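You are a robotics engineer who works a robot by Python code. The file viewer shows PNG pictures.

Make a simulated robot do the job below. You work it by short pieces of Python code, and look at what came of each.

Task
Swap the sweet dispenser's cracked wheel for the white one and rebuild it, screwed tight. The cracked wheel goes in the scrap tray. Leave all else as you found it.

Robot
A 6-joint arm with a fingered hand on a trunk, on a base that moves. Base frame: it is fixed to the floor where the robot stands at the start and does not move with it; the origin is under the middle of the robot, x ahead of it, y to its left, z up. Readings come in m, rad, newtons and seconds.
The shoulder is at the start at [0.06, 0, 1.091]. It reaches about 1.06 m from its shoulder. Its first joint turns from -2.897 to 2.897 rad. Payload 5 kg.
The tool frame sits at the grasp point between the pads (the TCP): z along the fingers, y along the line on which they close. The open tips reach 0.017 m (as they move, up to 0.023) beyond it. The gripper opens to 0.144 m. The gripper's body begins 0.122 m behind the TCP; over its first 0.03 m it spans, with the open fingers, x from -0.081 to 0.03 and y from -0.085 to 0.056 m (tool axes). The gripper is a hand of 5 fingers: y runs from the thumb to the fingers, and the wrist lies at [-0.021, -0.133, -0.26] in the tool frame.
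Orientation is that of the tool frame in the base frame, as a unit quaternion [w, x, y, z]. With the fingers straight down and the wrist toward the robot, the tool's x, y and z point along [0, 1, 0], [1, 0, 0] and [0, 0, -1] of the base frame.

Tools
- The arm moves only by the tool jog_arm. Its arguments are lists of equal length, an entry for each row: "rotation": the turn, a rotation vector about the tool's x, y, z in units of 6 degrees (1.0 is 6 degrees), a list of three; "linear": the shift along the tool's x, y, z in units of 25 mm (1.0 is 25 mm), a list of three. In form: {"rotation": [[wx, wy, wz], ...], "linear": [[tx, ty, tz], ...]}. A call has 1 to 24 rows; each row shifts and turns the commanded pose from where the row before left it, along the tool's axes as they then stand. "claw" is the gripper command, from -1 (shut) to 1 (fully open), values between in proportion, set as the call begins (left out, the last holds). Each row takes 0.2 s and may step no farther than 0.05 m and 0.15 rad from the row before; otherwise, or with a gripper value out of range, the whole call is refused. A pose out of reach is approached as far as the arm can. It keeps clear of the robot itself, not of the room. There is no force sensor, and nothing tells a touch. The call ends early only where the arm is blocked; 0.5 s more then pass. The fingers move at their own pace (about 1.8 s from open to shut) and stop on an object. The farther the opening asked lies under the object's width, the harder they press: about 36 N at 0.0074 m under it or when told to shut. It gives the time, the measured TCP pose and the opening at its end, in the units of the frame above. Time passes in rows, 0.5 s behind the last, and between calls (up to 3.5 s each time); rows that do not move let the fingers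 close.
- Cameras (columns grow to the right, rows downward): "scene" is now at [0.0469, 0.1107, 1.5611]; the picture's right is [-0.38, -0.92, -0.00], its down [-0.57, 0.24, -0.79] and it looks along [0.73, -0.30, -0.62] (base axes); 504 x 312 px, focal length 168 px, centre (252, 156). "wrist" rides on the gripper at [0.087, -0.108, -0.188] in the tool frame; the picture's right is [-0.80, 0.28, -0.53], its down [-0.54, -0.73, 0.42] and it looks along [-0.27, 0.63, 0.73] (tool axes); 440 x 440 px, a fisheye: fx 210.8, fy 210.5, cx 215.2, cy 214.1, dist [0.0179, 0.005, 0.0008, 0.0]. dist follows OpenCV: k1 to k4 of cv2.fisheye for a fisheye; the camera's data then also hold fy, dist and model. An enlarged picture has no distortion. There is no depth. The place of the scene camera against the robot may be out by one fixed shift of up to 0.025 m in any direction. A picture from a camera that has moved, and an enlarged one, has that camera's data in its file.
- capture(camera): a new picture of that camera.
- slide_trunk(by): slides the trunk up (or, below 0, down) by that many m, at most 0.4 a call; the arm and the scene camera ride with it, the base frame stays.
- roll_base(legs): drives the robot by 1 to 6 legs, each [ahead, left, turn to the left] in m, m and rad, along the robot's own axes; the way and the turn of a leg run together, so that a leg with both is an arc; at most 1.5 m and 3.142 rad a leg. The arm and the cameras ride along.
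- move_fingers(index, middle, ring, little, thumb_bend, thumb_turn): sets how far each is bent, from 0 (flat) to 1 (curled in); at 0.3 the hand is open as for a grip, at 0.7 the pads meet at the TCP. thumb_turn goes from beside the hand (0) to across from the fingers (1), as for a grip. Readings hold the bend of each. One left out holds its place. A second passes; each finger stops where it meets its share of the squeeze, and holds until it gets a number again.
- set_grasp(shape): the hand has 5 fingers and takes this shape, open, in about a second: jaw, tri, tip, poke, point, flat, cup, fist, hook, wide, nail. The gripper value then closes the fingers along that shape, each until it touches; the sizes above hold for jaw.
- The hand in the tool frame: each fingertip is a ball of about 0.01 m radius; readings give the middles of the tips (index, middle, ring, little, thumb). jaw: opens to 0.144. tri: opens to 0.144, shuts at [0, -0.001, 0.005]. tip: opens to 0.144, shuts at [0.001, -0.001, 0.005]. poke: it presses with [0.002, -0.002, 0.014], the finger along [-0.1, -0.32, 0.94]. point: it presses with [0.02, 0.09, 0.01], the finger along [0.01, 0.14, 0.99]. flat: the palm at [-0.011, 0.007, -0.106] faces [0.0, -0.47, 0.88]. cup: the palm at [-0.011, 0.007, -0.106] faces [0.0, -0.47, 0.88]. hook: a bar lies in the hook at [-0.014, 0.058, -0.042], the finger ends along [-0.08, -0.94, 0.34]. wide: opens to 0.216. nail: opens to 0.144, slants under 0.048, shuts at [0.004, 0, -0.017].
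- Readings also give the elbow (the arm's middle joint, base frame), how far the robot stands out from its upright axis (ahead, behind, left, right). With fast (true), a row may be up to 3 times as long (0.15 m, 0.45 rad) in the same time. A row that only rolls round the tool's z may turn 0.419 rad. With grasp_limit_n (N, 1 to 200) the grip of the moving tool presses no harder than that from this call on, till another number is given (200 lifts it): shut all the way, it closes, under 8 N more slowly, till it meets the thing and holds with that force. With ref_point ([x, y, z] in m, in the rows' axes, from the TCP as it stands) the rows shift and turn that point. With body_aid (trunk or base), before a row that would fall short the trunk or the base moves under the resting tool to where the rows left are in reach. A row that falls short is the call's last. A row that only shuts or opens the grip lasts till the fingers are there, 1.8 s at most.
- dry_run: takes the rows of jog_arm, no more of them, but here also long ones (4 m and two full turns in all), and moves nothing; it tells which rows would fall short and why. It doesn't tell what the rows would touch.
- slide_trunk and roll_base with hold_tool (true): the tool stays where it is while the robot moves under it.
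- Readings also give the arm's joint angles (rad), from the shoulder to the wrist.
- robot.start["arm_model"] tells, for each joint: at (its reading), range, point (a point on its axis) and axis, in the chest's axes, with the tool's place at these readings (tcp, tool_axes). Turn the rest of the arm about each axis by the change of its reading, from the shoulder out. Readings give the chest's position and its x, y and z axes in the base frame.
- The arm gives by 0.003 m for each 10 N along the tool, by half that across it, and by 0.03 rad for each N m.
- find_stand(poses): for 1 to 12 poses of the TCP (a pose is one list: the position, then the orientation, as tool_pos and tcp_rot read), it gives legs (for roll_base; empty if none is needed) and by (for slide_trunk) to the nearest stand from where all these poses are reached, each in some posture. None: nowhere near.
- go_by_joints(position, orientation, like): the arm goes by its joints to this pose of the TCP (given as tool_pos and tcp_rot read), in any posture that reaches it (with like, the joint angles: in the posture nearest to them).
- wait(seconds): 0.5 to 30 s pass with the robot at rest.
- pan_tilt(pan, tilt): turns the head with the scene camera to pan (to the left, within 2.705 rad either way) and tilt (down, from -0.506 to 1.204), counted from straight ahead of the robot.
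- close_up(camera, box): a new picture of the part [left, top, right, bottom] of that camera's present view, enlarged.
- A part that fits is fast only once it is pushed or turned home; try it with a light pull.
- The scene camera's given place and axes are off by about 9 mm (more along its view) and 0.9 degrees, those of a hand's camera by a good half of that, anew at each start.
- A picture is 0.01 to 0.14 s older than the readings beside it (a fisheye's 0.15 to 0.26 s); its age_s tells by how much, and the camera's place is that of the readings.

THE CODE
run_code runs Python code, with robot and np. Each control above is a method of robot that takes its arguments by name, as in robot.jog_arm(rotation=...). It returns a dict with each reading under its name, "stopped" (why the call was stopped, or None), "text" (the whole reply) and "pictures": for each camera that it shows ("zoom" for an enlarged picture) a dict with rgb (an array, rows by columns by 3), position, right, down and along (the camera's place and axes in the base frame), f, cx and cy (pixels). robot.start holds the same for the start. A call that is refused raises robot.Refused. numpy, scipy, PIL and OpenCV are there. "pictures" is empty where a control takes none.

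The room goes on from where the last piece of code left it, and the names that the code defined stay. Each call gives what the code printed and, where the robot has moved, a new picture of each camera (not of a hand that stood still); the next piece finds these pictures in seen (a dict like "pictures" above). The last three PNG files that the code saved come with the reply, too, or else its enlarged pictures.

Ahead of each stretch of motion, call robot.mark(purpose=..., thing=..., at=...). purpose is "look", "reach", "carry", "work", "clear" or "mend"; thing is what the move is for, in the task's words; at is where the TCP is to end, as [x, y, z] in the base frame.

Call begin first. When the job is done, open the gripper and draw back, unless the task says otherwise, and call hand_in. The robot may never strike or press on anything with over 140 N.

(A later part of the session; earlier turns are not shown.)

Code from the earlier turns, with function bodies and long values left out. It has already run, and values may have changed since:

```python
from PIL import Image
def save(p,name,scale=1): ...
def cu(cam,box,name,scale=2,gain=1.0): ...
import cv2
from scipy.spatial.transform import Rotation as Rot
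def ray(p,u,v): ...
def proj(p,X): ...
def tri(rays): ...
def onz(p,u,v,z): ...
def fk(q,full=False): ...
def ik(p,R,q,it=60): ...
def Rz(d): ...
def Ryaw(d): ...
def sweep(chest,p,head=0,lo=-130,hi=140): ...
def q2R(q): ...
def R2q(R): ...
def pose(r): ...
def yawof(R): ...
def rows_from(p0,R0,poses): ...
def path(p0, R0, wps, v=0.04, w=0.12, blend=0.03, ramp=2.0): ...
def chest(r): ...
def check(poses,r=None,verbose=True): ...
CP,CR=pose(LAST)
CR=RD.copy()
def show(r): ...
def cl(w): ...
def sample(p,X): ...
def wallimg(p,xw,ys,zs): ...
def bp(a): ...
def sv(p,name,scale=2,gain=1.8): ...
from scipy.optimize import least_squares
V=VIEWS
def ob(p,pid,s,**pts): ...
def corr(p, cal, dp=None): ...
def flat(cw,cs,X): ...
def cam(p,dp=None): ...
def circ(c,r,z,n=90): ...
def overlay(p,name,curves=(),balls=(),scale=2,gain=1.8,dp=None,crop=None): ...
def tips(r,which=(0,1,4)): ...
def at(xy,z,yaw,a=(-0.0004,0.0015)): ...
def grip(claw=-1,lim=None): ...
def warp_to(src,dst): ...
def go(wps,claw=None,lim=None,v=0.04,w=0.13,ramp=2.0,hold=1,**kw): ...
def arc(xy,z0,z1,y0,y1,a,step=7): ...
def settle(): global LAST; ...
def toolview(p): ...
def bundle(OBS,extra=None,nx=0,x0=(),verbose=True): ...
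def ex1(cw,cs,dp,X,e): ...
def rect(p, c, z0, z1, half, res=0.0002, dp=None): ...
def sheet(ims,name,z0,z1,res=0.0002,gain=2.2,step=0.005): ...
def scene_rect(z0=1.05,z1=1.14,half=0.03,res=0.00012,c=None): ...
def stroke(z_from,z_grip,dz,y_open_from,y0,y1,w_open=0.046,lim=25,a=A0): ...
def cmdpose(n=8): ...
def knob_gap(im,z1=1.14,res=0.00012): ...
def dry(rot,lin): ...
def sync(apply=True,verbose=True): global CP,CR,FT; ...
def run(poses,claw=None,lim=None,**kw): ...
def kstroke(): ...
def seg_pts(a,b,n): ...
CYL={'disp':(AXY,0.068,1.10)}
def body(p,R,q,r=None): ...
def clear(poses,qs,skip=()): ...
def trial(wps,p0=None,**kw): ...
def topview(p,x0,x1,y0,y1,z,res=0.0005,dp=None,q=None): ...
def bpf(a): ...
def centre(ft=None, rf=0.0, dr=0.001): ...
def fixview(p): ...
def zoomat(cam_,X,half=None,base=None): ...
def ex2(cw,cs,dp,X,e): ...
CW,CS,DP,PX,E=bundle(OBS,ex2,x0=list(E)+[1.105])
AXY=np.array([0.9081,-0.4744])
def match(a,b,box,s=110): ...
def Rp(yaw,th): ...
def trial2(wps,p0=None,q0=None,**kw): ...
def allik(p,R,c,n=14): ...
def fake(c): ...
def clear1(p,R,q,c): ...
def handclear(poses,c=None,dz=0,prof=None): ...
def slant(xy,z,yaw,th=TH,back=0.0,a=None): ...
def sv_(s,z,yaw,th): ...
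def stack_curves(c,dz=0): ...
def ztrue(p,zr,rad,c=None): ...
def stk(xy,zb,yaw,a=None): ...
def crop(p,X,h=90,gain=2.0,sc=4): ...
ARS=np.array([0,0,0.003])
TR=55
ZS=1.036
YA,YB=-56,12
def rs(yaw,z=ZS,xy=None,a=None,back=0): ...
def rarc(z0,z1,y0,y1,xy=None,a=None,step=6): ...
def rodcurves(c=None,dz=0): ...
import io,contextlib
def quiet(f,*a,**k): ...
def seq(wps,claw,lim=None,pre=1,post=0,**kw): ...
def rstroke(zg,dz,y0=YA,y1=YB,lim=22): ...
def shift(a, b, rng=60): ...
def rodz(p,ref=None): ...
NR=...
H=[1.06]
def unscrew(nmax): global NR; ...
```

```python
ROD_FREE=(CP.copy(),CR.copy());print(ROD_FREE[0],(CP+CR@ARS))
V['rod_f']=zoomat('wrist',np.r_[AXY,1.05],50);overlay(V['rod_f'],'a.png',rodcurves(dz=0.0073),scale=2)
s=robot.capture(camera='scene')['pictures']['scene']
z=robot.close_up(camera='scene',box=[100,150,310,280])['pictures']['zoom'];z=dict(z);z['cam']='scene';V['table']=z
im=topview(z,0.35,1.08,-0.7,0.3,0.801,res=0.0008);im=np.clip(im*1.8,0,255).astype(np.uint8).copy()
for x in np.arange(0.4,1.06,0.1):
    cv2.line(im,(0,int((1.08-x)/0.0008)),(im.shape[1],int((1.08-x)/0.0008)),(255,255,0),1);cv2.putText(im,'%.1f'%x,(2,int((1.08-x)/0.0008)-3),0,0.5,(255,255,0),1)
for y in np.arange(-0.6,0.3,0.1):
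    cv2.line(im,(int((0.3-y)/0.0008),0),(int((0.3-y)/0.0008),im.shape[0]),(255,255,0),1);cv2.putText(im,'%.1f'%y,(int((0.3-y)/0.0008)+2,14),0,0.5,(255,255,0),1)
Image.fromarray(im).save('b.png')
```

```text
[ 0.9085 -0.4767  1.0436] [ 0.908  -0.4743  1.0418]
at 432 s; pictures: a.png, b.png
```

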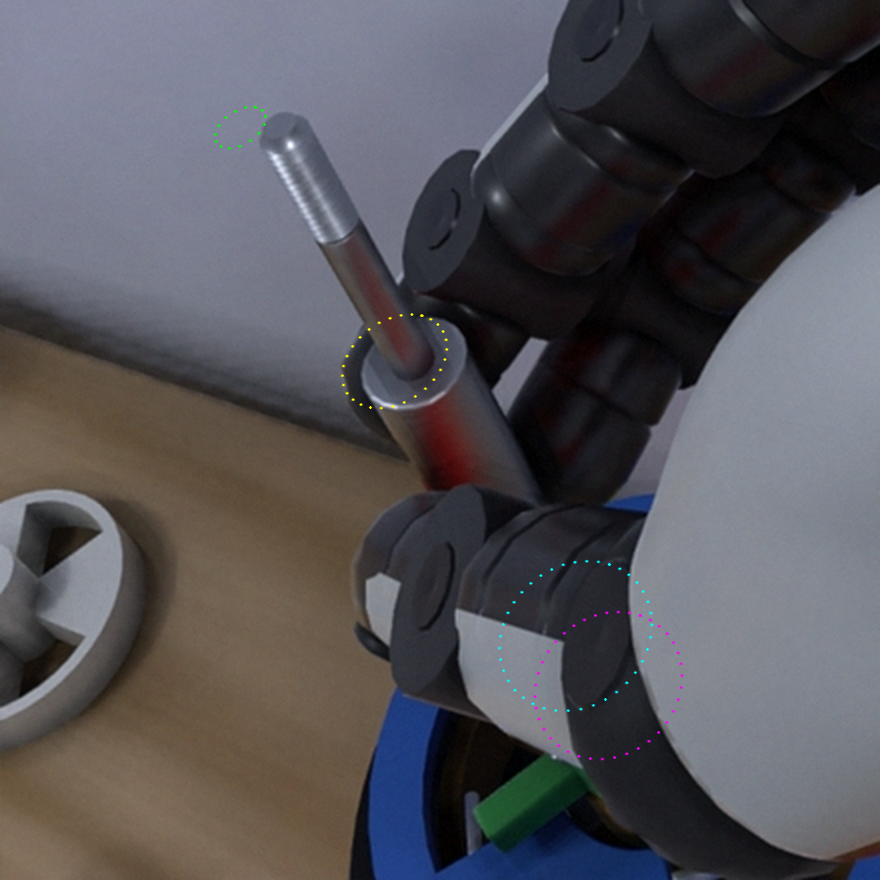

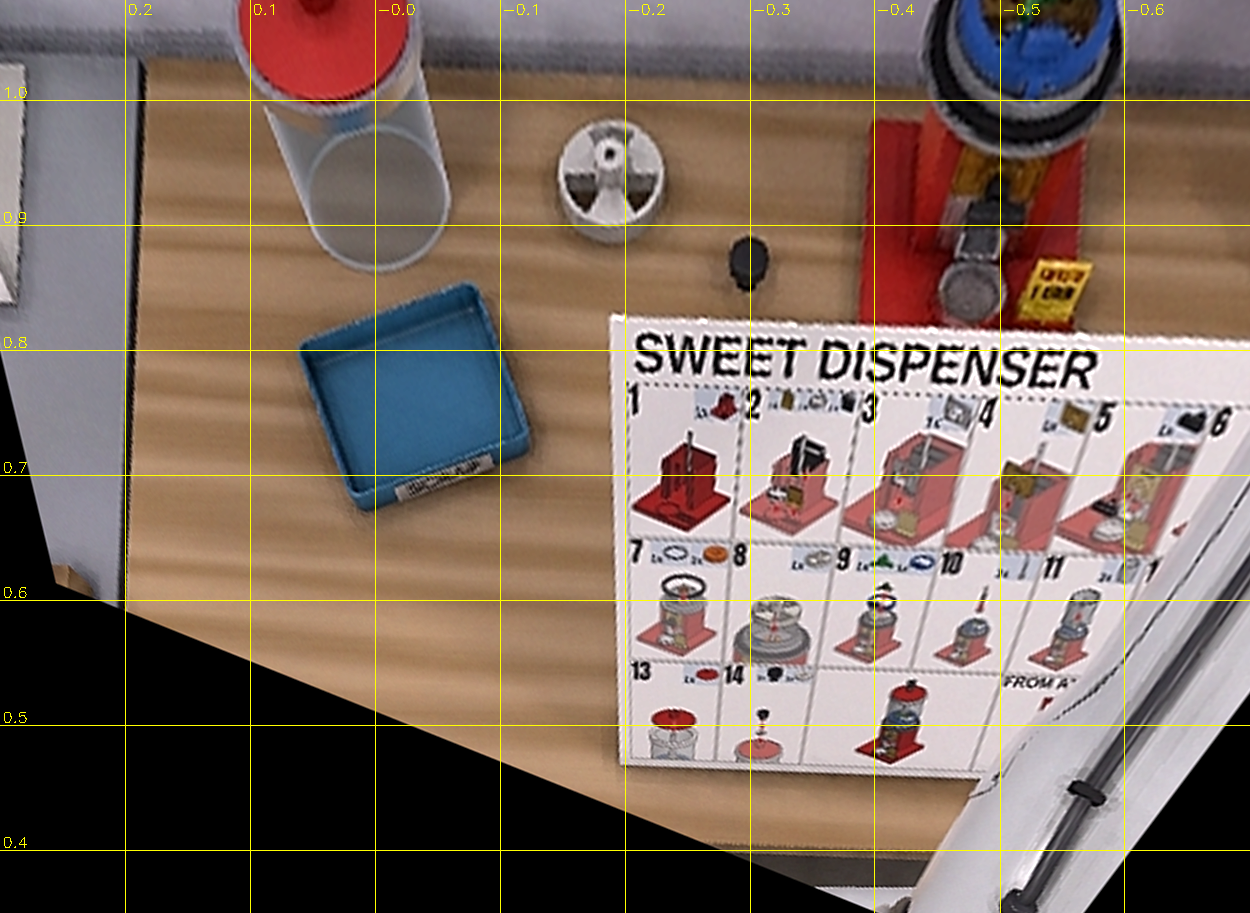

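```python
def grid(im,x0,x1,y0,y1,res,gain=1.8,st=0.1):
    im=np.clip(im*gain,0,255).astype(np.uint8).copy()
    for x in np.arange(np.ceil(x0/st)*st,x1,st):
        cv2.line(im,(0,int((x1-x)/res)),(im.shape[1],int((x1-x)/res)),(255,255,0),1);cv2.putText(im,'%.2f'%x,(2,int((x1-x)/res)-3),0,0.45,(255,255,0),1)
    for y in np.arange(np.ceil(y0/st)*st,y1,st):
        cv2.line(im,(int((y1-y)/res),0),(int((y1-y)/res),im.shape[0]),(255,255,0),1);cv2.putText(im,'%.2f'%y,(int((y1-y)/res)+2,14),0,0.45,(255,255,0),1)
    return im
Wn=robot.capture(camera='wrist')['pictures']['wrist']
B=(0.45,1.08,-1.05,-0.4)
Image.fromarray(np.hstack([grid(topview(p,*B,0.801,res=0.001),*B,0.001) for p in (Wn,V['y_full'])])).save('a.png')
Image.fromarray(np.hstack([grid(topview(p,*B,0.801,res=0.001),*B,0.001) for p in (V['r_full'],s)])).save('b.png')
print(PX)
```

```text
{'bBL': array([ 0.9709, -0.3943,  0.8131]), 'bBR': array([ 0.9664, -0.5595,  0.8131]), 'bFL': array([ 0.7973, -0.386 ,  0.8132]), 'bFR': array([ 0.7891, -0.5523,  0.8132]), 'c1': array([ 0.732 , -0.3935,  0.8107]), 'c2': array([ 0.7205, -0.5414,  0.8103]), 'c3': array([ 0.6722, -0.5378,  0.8106]), 'c4': array([ 0.6831, -0.3902,  0.8106]), 'cTL': array([ 0.6176, -0.2012,  1.0637]), 'hub': array([ 0.9263, -0.189 ,  0.8325]), 'knob': array([ 0.9081, -0.4747,  1.1167]), 'p1': array([ 0.706 , -0.411 ,  0.8176]), 'p2': array([ 0.7032, -0.4486,  0.8174]), 'p3': array([ 0.6975, -0.5231,  0.8222]), 'rib': array([ 0.6363, -0.537 ,  0.8044]), 'w1': array([ 0.9579, -0.171 ,  0.8167]), 'w2': array([ 0.9582, -0.2072,  0.8168]), 'w3': array([ 0.9261, -0.2258,  0.8167]), 'w4': array([ 0.8948, -0.2078,  0.8166]), 'w5': array([ 0.8946, -0.1709,  0.8166]), 'w6': array([ 0.9262, -0.1526,  0.8165])}
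at 432 s; pictures: a.png, b.png
```

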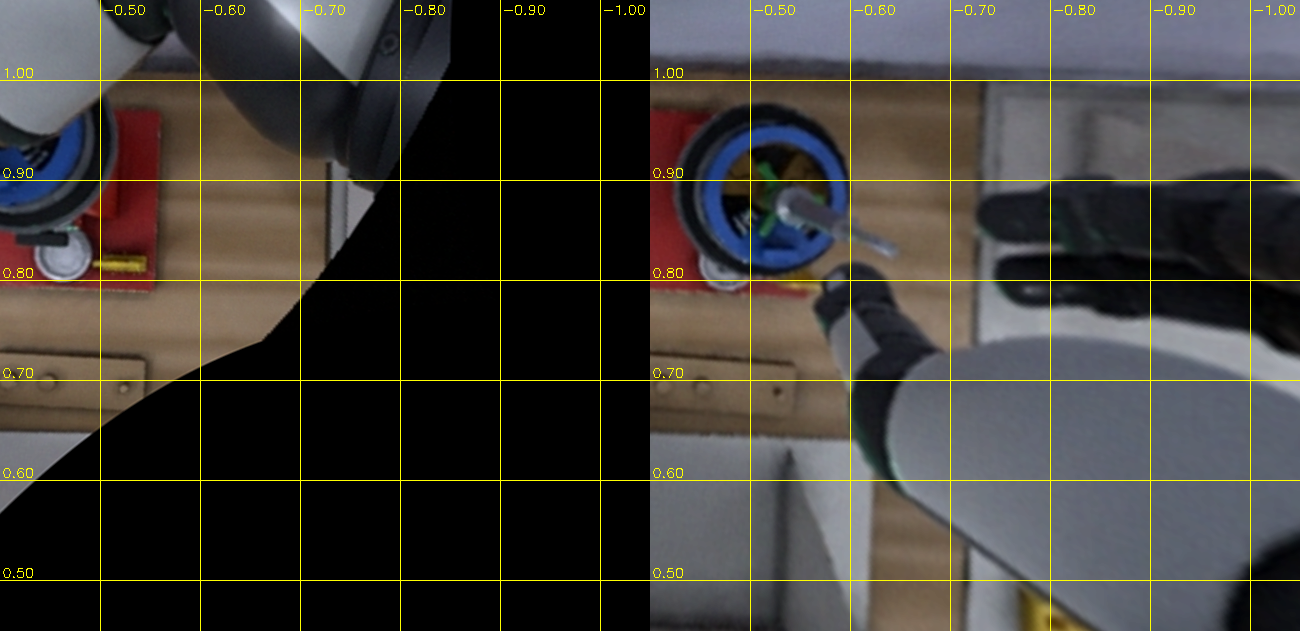

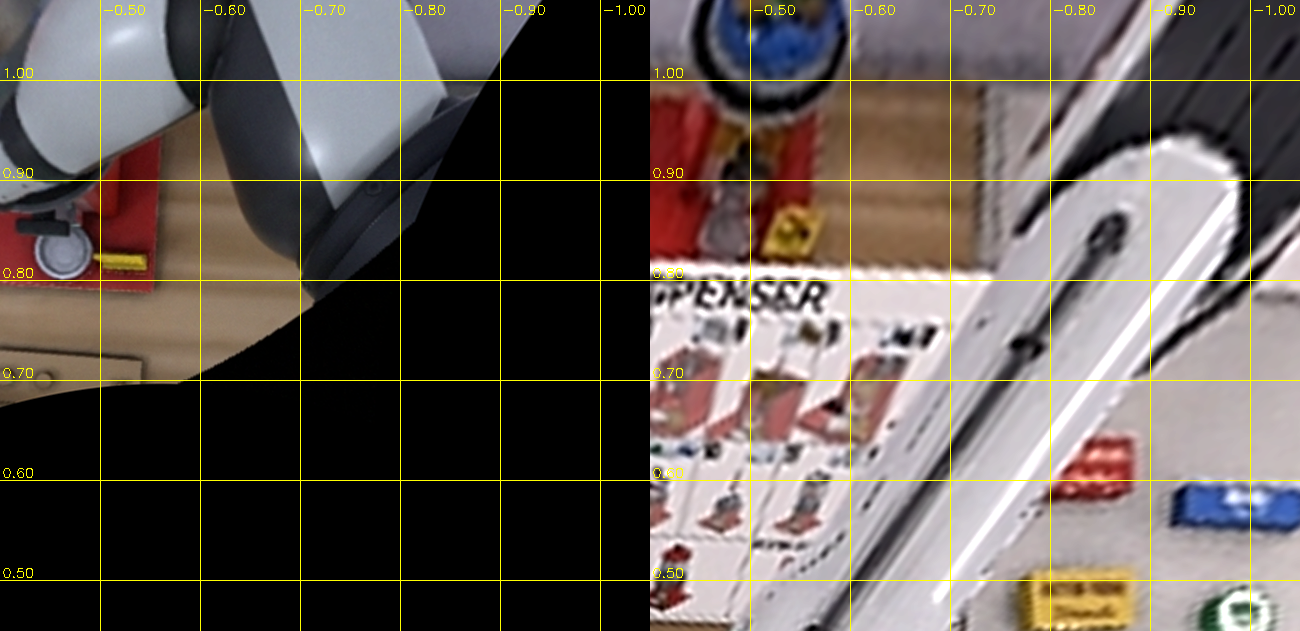

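```python
PR=np.array([0.75,0.125])
robot.mark(purpose='carry',thing='centre rod',at=list(rs(5,0.8595,PR)[0]))
r=go([(CP+[0,0,0.03],CR)],v=0.008,hold=0)
W=settle();sync();print(FT[[0,1,4]])
V['rod_up_w']=zoomat('wrist',np.r_[AXY,1.085],50);overlay(V['rod_up_w'],'a.png',rodcurves(dz=0.0373),scale=2)
p,im=scene_rect(0.95,1.16,0.04,0.0002);V['rod_up_s']=p;sheet([im],'b.png',0.95,1.16,0.0002)
sv(p,'c.png',3)
```

```text
rows 5 max dq 0.01 err 0.0000 min|j6| 1.71 end q [ 0.5495  1.0579  0.      0.8363  0.5821  1.7292 -1.2275]
t 433.6 pos [ 0.909  -0.4776  1.0725] yaw 11.8 tilt 55.08 w 0.0046 err mm [ 0.5 -0.9 -1.1] rot err deg [ 0.12 -0.2  -0.22] stopped None
  sync: shift mm [-0.01  0.05  0.01] turn deg [0.   0.01 0.01] rms 0.28 ->  [ 0.9085 -0.4766  1.0736] yaw 12.01 reading-start mm [ 0.5 -1.  -1.1]
  sync: shift mm [-0.01 -0.05 -0.01] turn deg [-0.01  0.01 -0.01] rms 0.26 ->  [ 0.9085 -0.4767  1.0736] yaw 12.01 reading-start mm [ 0.5 -0.9 -1. ]
[[ 0.0131  0.0089  0.0053]
 [-0.0121  0.0118  0.0049]
 [ 0.0009 -0.0151  0.0041]]
at 434 s; pictures: scene, wrist, a.png, b.png, c.png
```

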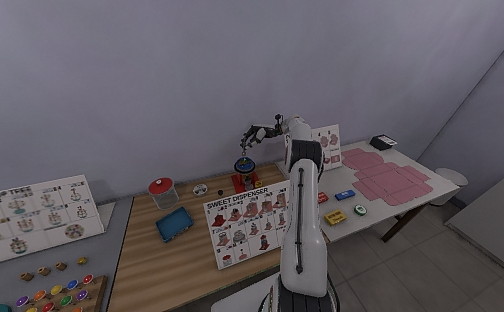

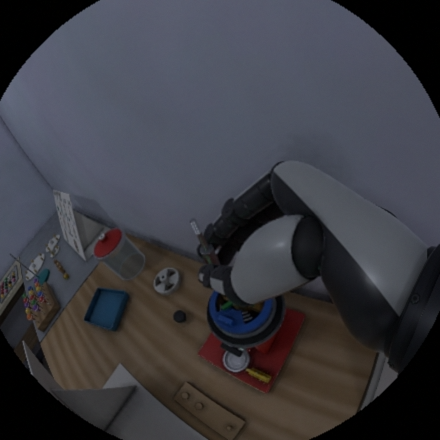

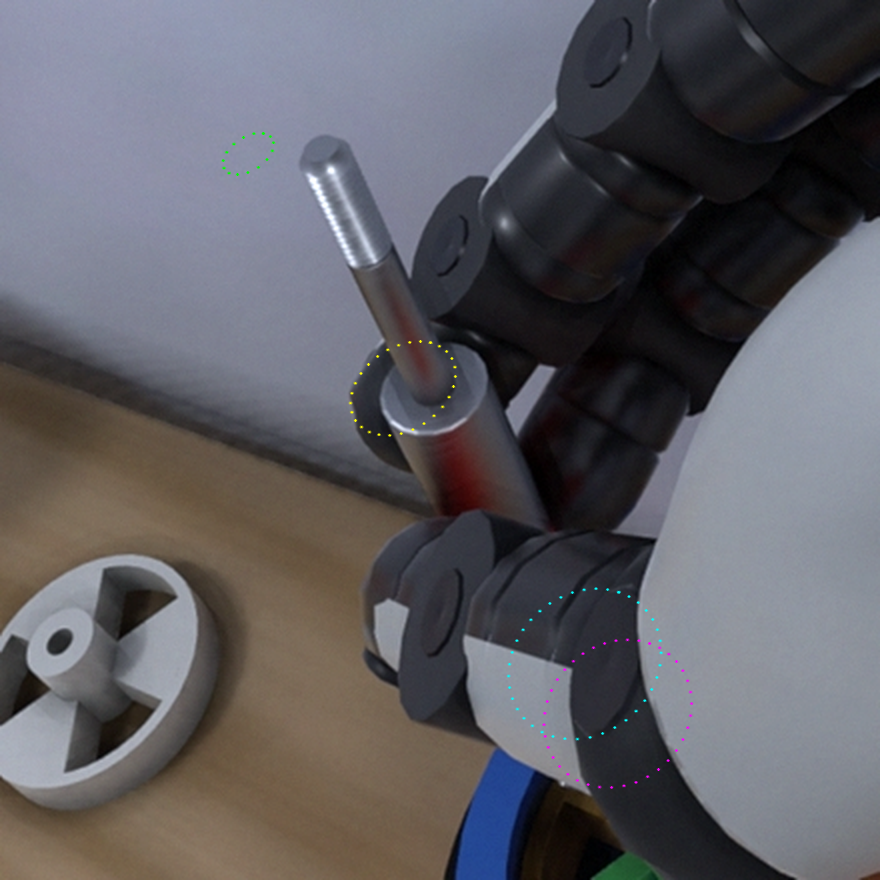

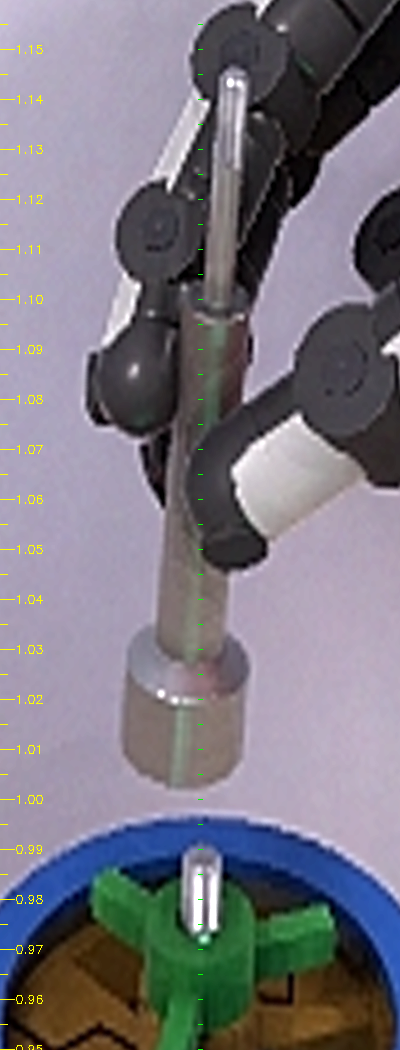

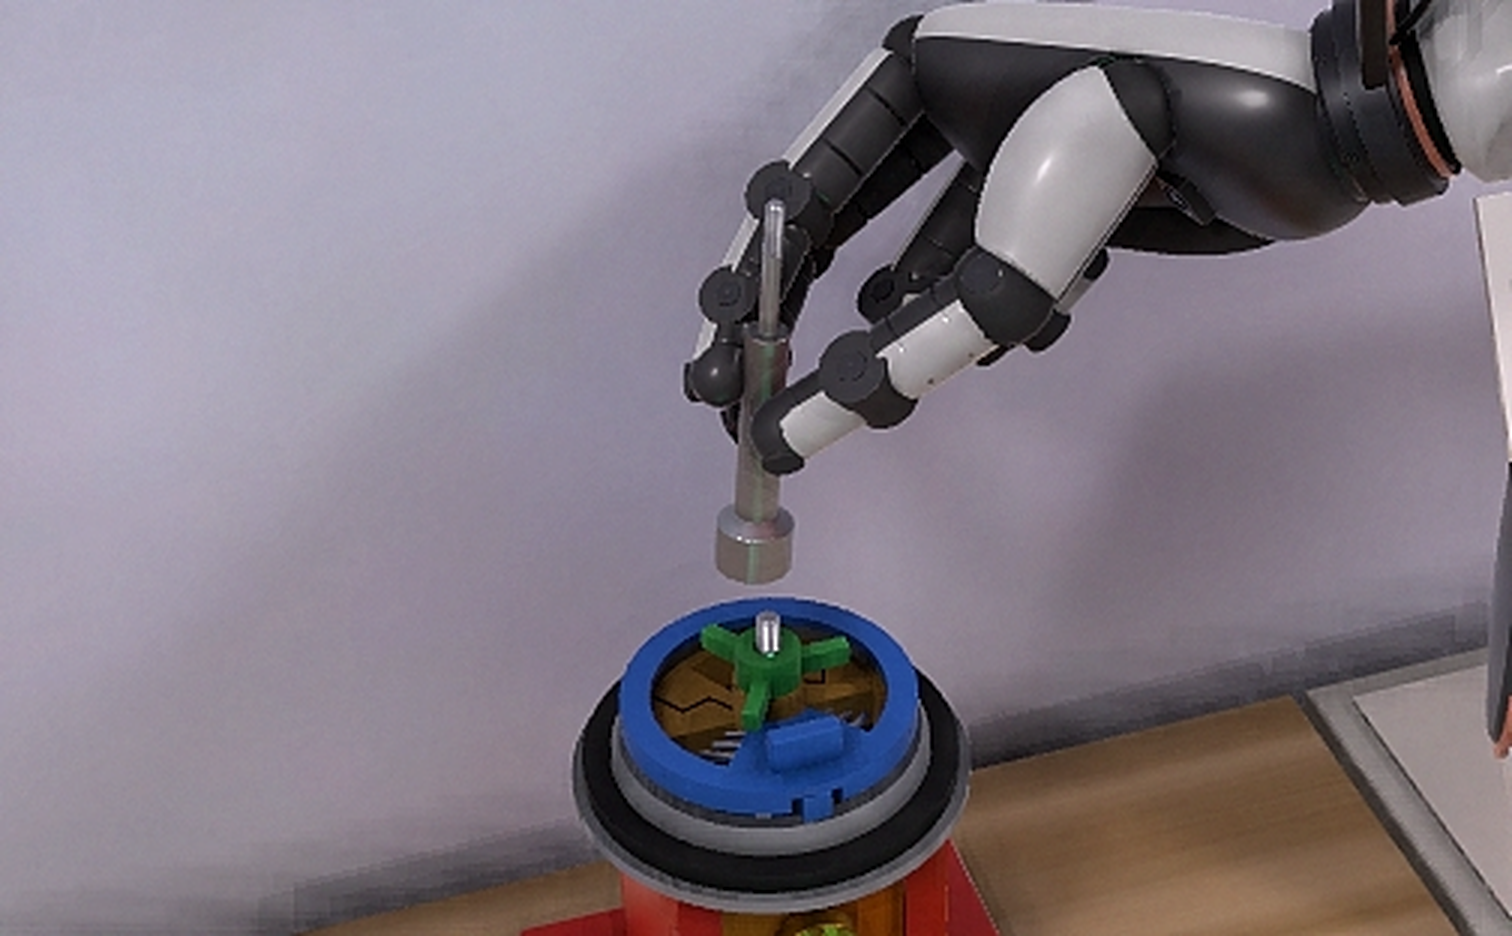

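```python
def rray(p,col,row,z1,half,res=0.0002,c=None):
    c=AXY if c is None else c
    q=cam(p);d=np.array(c[:2])-q['position'][:2];d/=np.linalg.norm(d);e=np.array([d[1],-d[0]])
    X=np.r_[c[:2]+(-half+col*res)*e,z1-row*res];o=np.array(q['position']);return o,(X-o)/np.linalg.norm(X-o)
qw=cam(V['rod_up_w']);ps=V['rod_up_s']
T1,e1=tri([ray(qw,323/2,152/2),rray(ps,235,74,1.16,0.04)])
T2,e2=tri([ray(qw,434/2,387/2),rray(ps,213,300,1.16,0.04)])
print(T1,e1,T2,e2,np.linalg.norm(T1-T2))
def rodfit(obs,x0):
    # obs: (ray, height along the rod above its bottom); gives bottom point and axis
    def f(x):
        a=np.r_[x[3:5],1];a/=np.linalg.norm(a)
        return np.concatenate([np.cross(x[:3]+a*h-o,d) for (o,d),h in obs])
    s=least_squares(f,np.r_[x0,0,0]);a=np.r_[s.x[3:5],1];a/=np.linalg.norm(a)
    return s.x[:3],a,np.round(np.linalg.norm(s.fun.reshape(-1,3),axis=1)*1000,2)
Bt,ax,res=rodfit([(ray(qw,323/2,152/2),0.130),(ray(qw,434/2,387/2),0.0865),(rray(ps,235,74,1.16,0.04),0.130),(rray(ps,213,300,1.16,0.04),0.0865),(rray(ps,182,750,1.16,0.04),0.0)],np.r_[AXY,1.013])
print(Bt,ax,res,np.degrees(np.arccos(ax[2])))
RB=CR.T@(Bt-CP);RA=CR.T@ax;print(RB,RA)
def upright(xy,zb,yaw,b=None,a=None,th=TR):
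    b=RB if b is None else b;a=RA if a is None else a
    R=Rp(yaw,th);v=R@a;w=np.cross(v,[0,0,1]);R=Rot.from_rotvec(w/np.linalg.norm(w)*np.arcsin(np.linalg.norm(w))).as_matrix()@R
    return (np.r_[xy,zb]-R@b,R)
CYL['disp']=(AXY,0.068,0.96);CYL['rod']=(AXY,0.004,0.989)
for yw in (-5,5,15):
    wps=[upright([0.89,-0.36],1.025,8),upright([0.84,-0.16],1.01,yw),upright([0.77,0.07],0.93,yw),upright(PR,0.86,yw),upright(PR,0.812,yw)+(0.015,)]
    print(yw,trial(wps))
```

```text
[ 0.9107 -0.4829  1.1418] [0.0002741220415639573, 0.00027412204156389134] [ 0.9098 -0.4777  1.0982] [1.186888712593131e-05, 1.1868887125807783e-05] 0.04384194361920391
[ 0.9065 -0.4698  1.0124] [ 0.0347 -0.0979  0.9946] [0.47 0.33 0.38 0.6  0.28] 5.961278938019223
[-0.046  -0.0005  0.041 ] [ 0.7556  0.0129 -0.6549]
-5 ('rows 21 dq 0.21 err 0.0000 j6 0.52', {'card': 0.048, 'wall': 0.036, 'disp': 0.101, 'stack': 0.051, 'rod': 0.086}, array([-0.6 ,  0.77,  0.  ,  1.95,  2.82,  0.72, -2.18]))
5 ('rows 21 dq 0.21 err 0.0000 j6 0.60', {'card': 0.042, 'wall': 0.036, 'disp': 0.101, 'stack': 0.032, 'rod': 0.086}, array([-0.52,  0.8 ,  0.  ,  1.89,  2.43,  0.72, -1.99]))
15 ('rows 21 dq 0.21 err 0.0000 j6 0.71', {'card': 0.03, 'wall': 0.036, 'disp': 0.101, 'stack': 0.014, 'rod': 0.086}, array([-0.45,  0.84,  0.  ,  1.79,  2.04,  0.76, -1.8 ]))
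at 434 s; pictures: none, as the robot has not moved
```

```python
yw=0
robot.mark(purpose='carry',thing='centre rod',at=list(upright(PR,0.80,yw)[0]))
wps=[upright([0.89,-0.36],1.025,8),upright([0.84,-0.16],1.01,yw),upright([0.77,0.07],0.93,yw),upright(PR,0.86,yw),upright(PR,0.810,yw)+(0.018,)]
print(trial(wps))
r=go(wps,hold=0)
W=settle()
p=zoomat('scene',np.r_[PR,0.87]);V['rod_pk_s']=p;sheet([rect(p,PR,0.78,0.96,0.04)],'b.png',0.78,0.96,0.0002)
V['rod_pk_w']=zoomat('wrist',np.r_[PR,0.87],60);overlay(V['rod_pk_w'],'a.png',rodcurves(PR,dz=0.81-0.976),scale=2)
```

```text
('rows 21 dq 0.20 err 0.0000 j6 0.55', {'card': 0.047, 'wall': 0.036, 'disp': 0.101, 'stack': 0.042, 'rod': 0.086}, array([-0.56,  0.79,  0.  ,  1.92,  2.62,  0.72, -2.09]))
rows 21 max dq 0.20 err 0.0000 min|j6| 0.55 end q [-0.5593  0.7893  0.      1.9249  2.6222  0.7185 -2.0907]
t 439.3 pos [0.7503 0.1246 0.8719] yaw 0.2 tilt 48.96 w 0.0047 err mm [0.6 0.4 0.3] rot err deg [-0.13  0.27  0.2 ] stopped None
  sync: shift mm [-0.06  0.28  0.25] turn deg [ 0.02 -0.01  0.02] rms 0.28 ->  [0.7497 0.1244 0.8718] yaw 0.06 reading-start mm [0.6 0.2 0.1]
at 440 s; pictures: scene, wrist, b.png, a.png
```

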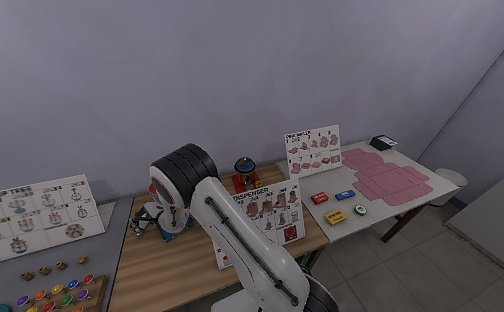

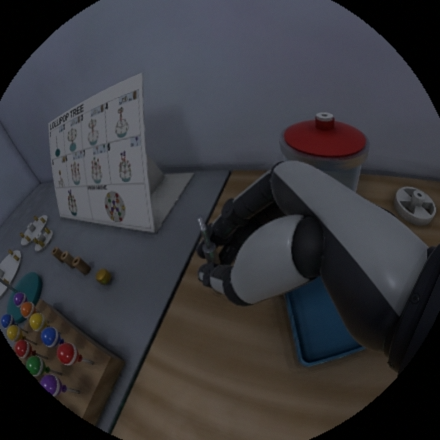

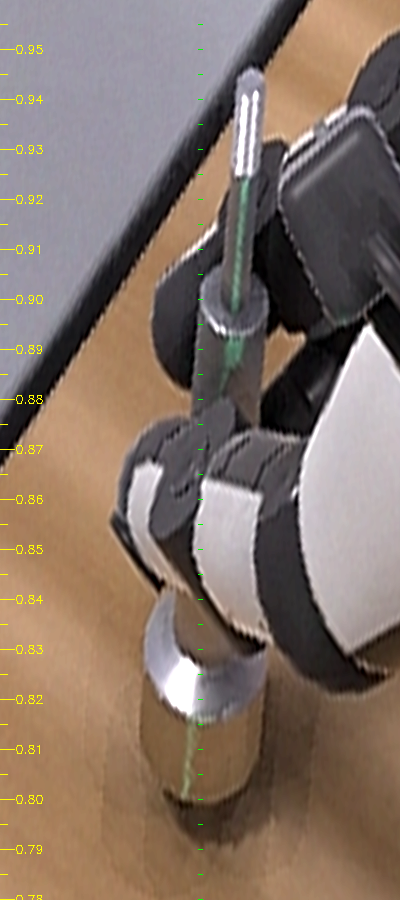

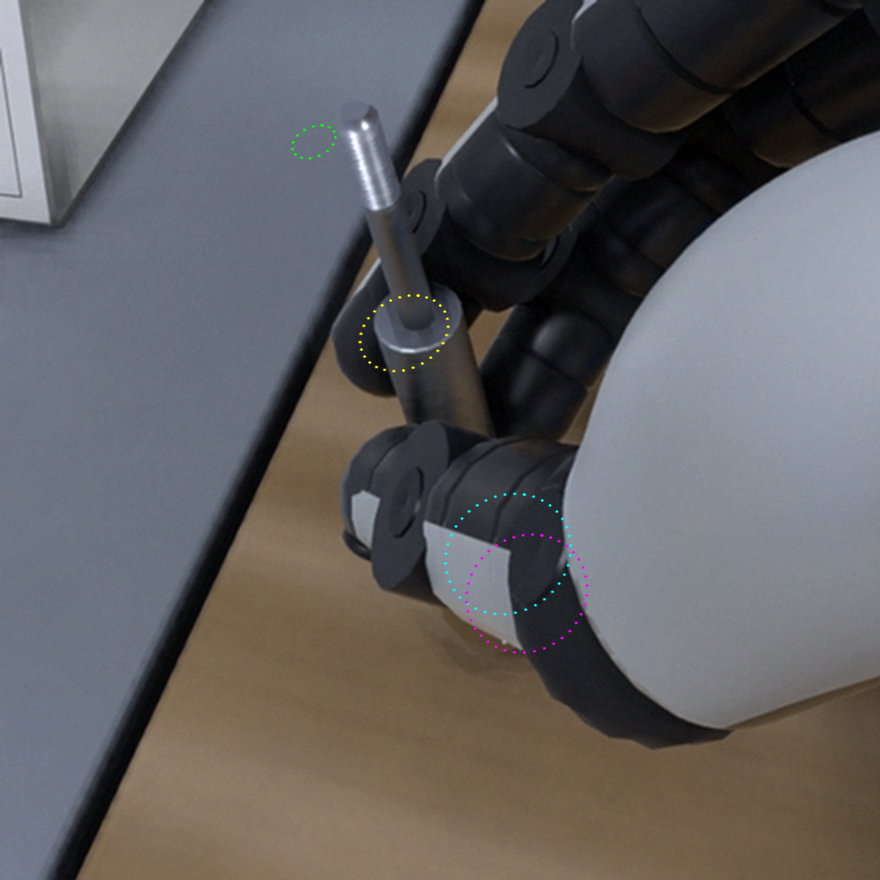

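```python
qw=cam(V['rod_pk_w']);ps=V['rod_pk_s']
Bt,ax,res=rodfit([(ray(qw,358/2,116/2),0.130),(ray(qw,418/2,318/2),0.0865),(rray(ps,252,79,0.96,0.04,c=PR),0.130),(rray(ps,233,303,0.96,0.04,c=PR),0.0865),(rray(ps,200,742,0.96,0.04,c=PR),0.0)],np.r_[PR,0.81])
print(Bt,ax,res,np.degrees(np.arccos(ax[2])))
print(CR.T@(Bt-CP),CR.T@ax)
w2=zoomat('wrist',np.r_[PR,0.87],60);p2=zoomat('scene',np.r_[PR,0.87])
sheet([rect(ps,PR,0.78,0.96,0.04),rect(p2,PR,0.78,0.96,0.04)],'b.png',0.78,0.96,0.0002)
sv({'rgb':np.hstack([V['rod_pk_w']['rgb'],w2['rgb']])},'a.png',1.8)
```

```text
[0.7407 0.1196 0.825 ] [ 0.0246 -0.0667  0.9975] [2.49 1.7  2.06 0.94 0.46] 4.077520766926926
[-0.0385 -0.0096  0.0269] [ 0.71    0.0375 -0.7032]
at 440 s; pictures: b.png, a.png
```

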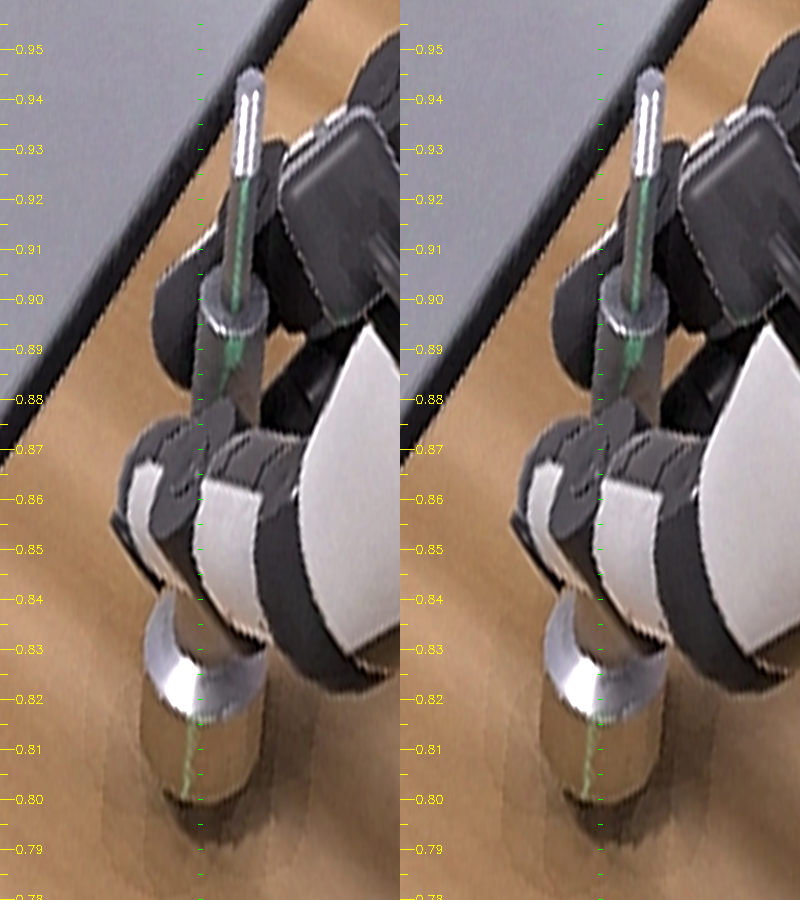

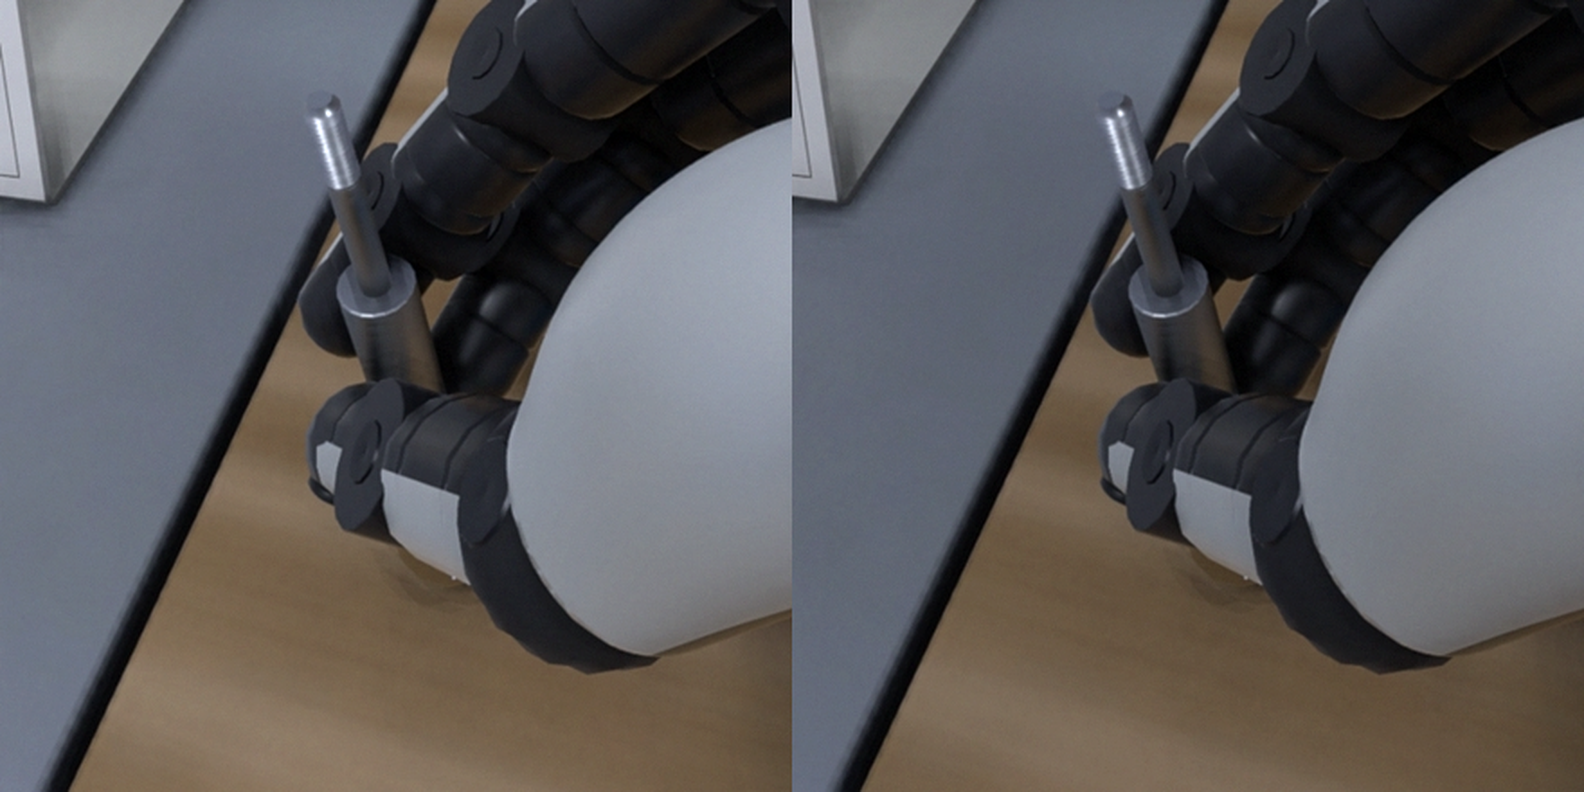

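```python
def inplane(rr,p,R,y=0.0):
    o,d=rr;o=R.T@(o-p);d=R.T@d;return o+d*(y-o[1])/d[1]
for y in (-0.001,0,0.001):
    a=inplane(ray(qw,358/2,116/2),CP,CR,y+0.001);b=inplane(ray(qw,418/2,318/2),CP,CR,y);d=(a-b)/np.linalg.norm(a-b)
    print(y,a,b,np.linalg.norm(a-b),'angle',np.degrees(np.arctan2(d[0],-d[2])),'bottom',b-0.0865*d)
v=V['rod_up_w'];a=inplane(ray(cam(v),323/2,152/2),v['CP'],v['CR'],0.001);b=inplane(ray(cam(v),434/2,387/2),v['CP'],v['CR'],0);d=(a-b)/np.linalg.norm(a-b)
print('before',a,b,np.linalg.norm(a-b),np.degrees(np.arctan2(d[0],-d[2])),b-0.0865*d)
a=inplane(rray(ps,252,79,0.96,0.04,c=PR),CP,CR,0.001);b=inplane(rray(ps,200,742,0.96,0.04,c=PR),CP,CR,-0.0005);d=(a-b)/np.linalg.norm(a-b)
print('scene',a,b,np.linalg.norm(a-b),np.degrees(np.arctan2(d[0],-d[2])))
```

```text
-0.001 [ 0.0502  0.     -0.055 ] [ 0.0206 -0.001  -0.0237] 0.04309553972606331 angle 43.4136795689713 bottom [-0.0388 -0.003   0.0391]
0 [ 0.0499  0.001  -0.0537] [ 0.02    0.     -0.0221] 0.043524740602362715 angle 43.40556552406446 bottom [-0.0395 -0.002   0.0407]
0.001 [ 0.0495  0.002  -0.0524] [ 0.0193  0.001  -0.0205] 0.04395394456962144 angle 43.39761002644188 bottom [-0.0401 -0.001   0.0423]
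before [ 0.0518  0.001  -0.0439] [ 0.0202  0.     -0.017 ] 0.04161752458645041 49.575219302140695 [-0.0457 -0.0021  0.0391]
scene [ 0.0521  0.001  -0.0607] [-0.0451 -0.0005  0.0398] 0.13982553866678454 44.05862398050429
at 440 s; pictures: none, as the robot has not moved
```

```python
an=np.radians(42.0);RA=np.array([np.sin(an),0.012,-np.cos(an)]);RA/=np.linalg.norm(RA);RB=np.array([-0.039,-0.001,0.043])
now=CP+CR@RB;print(now)
PR=np.round(now[:2],4)
robot.mark(purpose='carry',thing='centre rod',at=list(upright(PR,0.7995,0)[0]))
r=go([upright(PR,0.805,0),upright(PR,0.7995,0)+(0.004,)],v=0.005,w=0.07,hold=0)
robot.mark(purpose='clear',thing='centre rod',at=list(CP))
r=grip(cl(0.04));ROD_PARK=(CP.copy(),CR.copy())
W=settle()
p=zoomat('scene',np.r_[PR,0.87]);V['rod_pk_s2']=p;sheet([rect(p,PR,0.78,0.96,0.04)],'b.png',0.78,0.96,0.0002)
V['rod_pk_w2']=zoomat('wrist',np.r_[PR,0.87],60);overlay(V['rod_pk_w2'],'a.png',rodcurves(PR,dz=0.80-0.9755),scale=2)
```

```text
[0.7494 0.1314 0.8142]
rows 5 max dq 0.07 err 0.0000 min|j6| 0.55 end q [-0.6023  0.7837  0.      1.8845  2.7852  0.5552 -2.1906]
t 441.0 pos [0.7496 0.1335 0.8623] yaw 0.2 tilt 42.03 w 0.0051 err mm [-0.1  1.9  4.7] rot err deg [ 0.02 -0.17  0.11] stopped None
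  sync: shift mm [ 0.09 -0.04 -0.14] turn deg [ 0.01  0.01 -0.02] rms 0.28 ->  [0.7498 0.1316 0.8574] yaw 0.06 reading-start mm [-0.2  1.9  4.9]
t 442.6 pos [0.75   0.1333 0.858 ] yaw 0.1 tilt 41.92 w 0.0396 err mm [0.2 1.7 0.6] rot err deg [-0.09 -0.07  0.08] stopped None
  sync: shift mm [ 0.02 -0.08 -0.04] turn deg [-0. -0. -0.] rms 0.26 ->  [0.7498 0.1315 0.8574] yaw 0.06 reading-start mm [0.2 1.8 0.6]
at 443 s; pictures: scene, wrist, b.png, a.png
```

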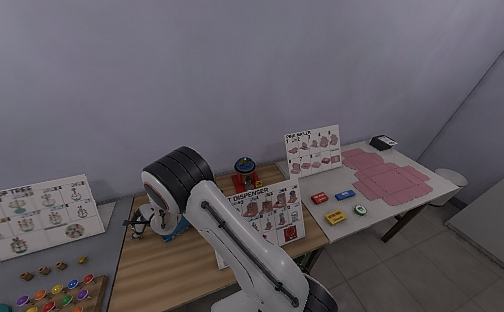

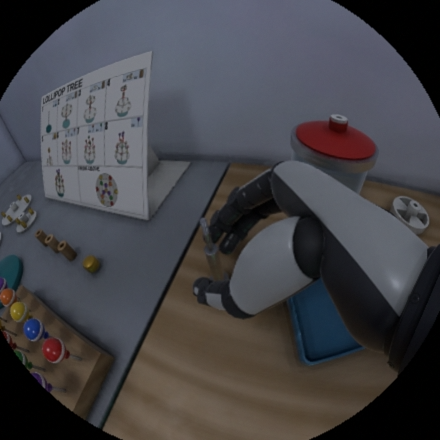

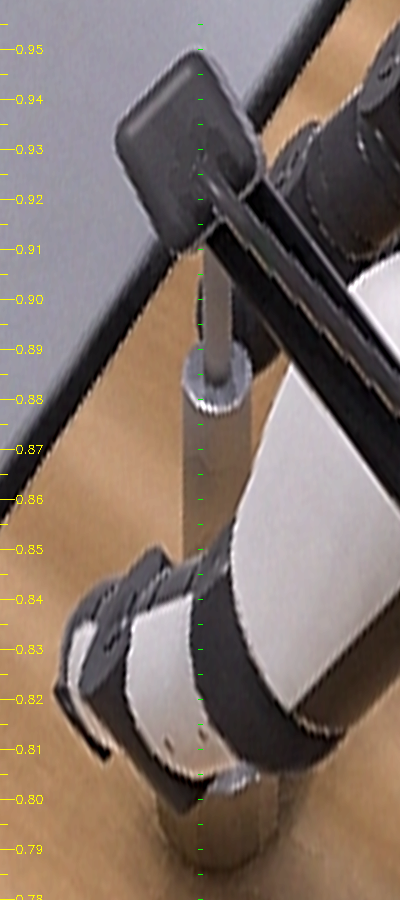

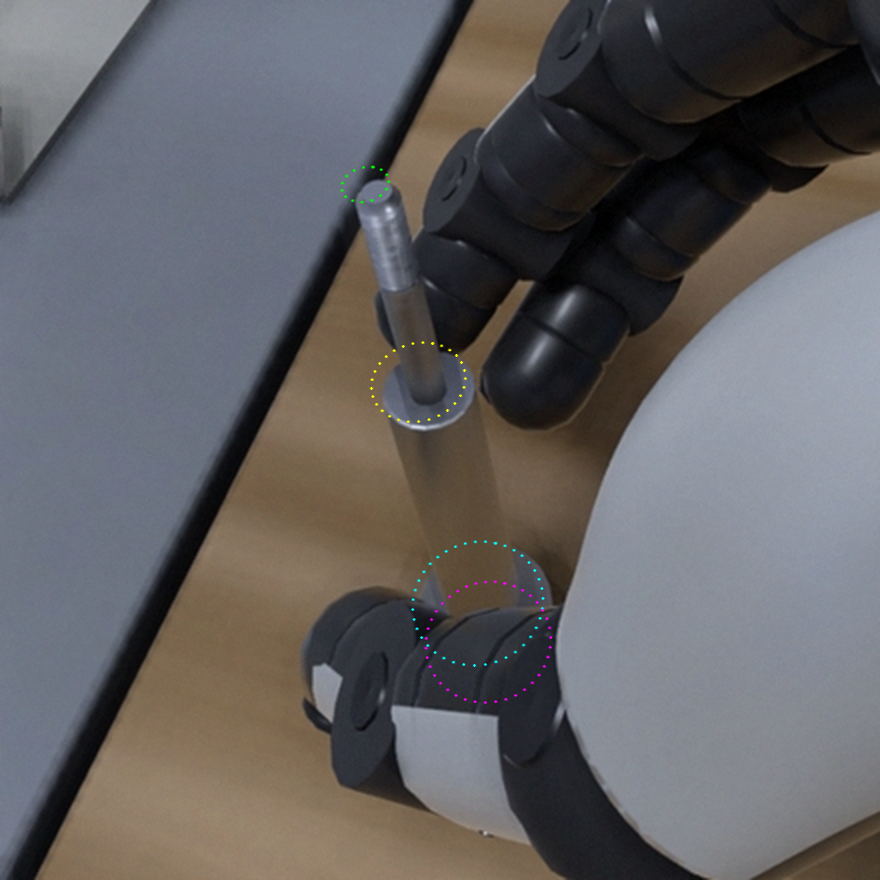

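```python
def bundle_dp(v,z=0.955):
    return None
B=(AXY[0]-0.065,AXY[0]+0.065,AXY[1]-0.065,AXY[1]+0.065)
def tv(p,z,res=0.0002,dp=None,gain=1.9):
    im=np.clip(topview(p,*B,z,res=res,dp=dp)*gain,0,255).astype(np.uint8).copy();n=im.shape[0]//2
    for r in (0.011,0.03,0.05): 
        for a in np.arange(0,360,5): cv2.circle(im,(int(n-r*np.sin(np.radians(a))/res),int(n-r*np.cos(np.radians(a))/res)),1,(255,255,0),-1)
    cv2.drawMarker(im,(n,n),(255,0,0),0,10);return im
def meas(p):
    # shift of the wrist camera by the pose reading
    return p['meas'][0]-p['CP']
for z,nm in ((0.968,'a.png'),(0.955,'b.png')):
    Image.fromarray(np.hstack([tv(V['rod_up_s'],z),tv(V['rod_c2'],z,dp=meas(V['rod_c2'])),tv(V['rod_c3'],z)])).save(nm)
```

```text
Traceback (most recent call last):
  File "code107", line 5, in tv
    im=np.clip(topview(p,*B,z,res=res,dp=dp)*gain,0,255).astype(np.uint8).copy();n=im.shape[0]//2
               ~~~~~~~^^^^^^^^^^^^^^^^^^^^^^
  File "code47", line 3, in topview
    q=q or cam(p,dp)
           ~~~^^^^^^
  File "code24", line 4, in cam
    return corr(p,CW if w else CS,dp)
  File "code23", line 27, in corr
    pos=pos+dp[:3];M=Rot.from_rotvec(dp[3:]).as_matrix()@M
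                     ~~~~~~~~~~~~~~~^^^^^^^^
ValueError: Expected `rot_vec` to have shape (3,) or (N, 3), got (0,)
at 443 s; pictures: none, as the robot has not moved
```

```python
def meas(p): return np.r_[p['meas'][0]-p['CP'],0,0,0]
for z,nm in ((0.968,'a.png'),(0.955,'b.png')):
    Image.fromarray(np.hstack([tv(V['rod_up_s'],z),tv(V['rod_c2'],z,dp=meas(V['rod_c2'])),tv(V['rod_c3'],z)])).save(nm)
```

```text
at 443 s; pictures: a.png, b.png
```

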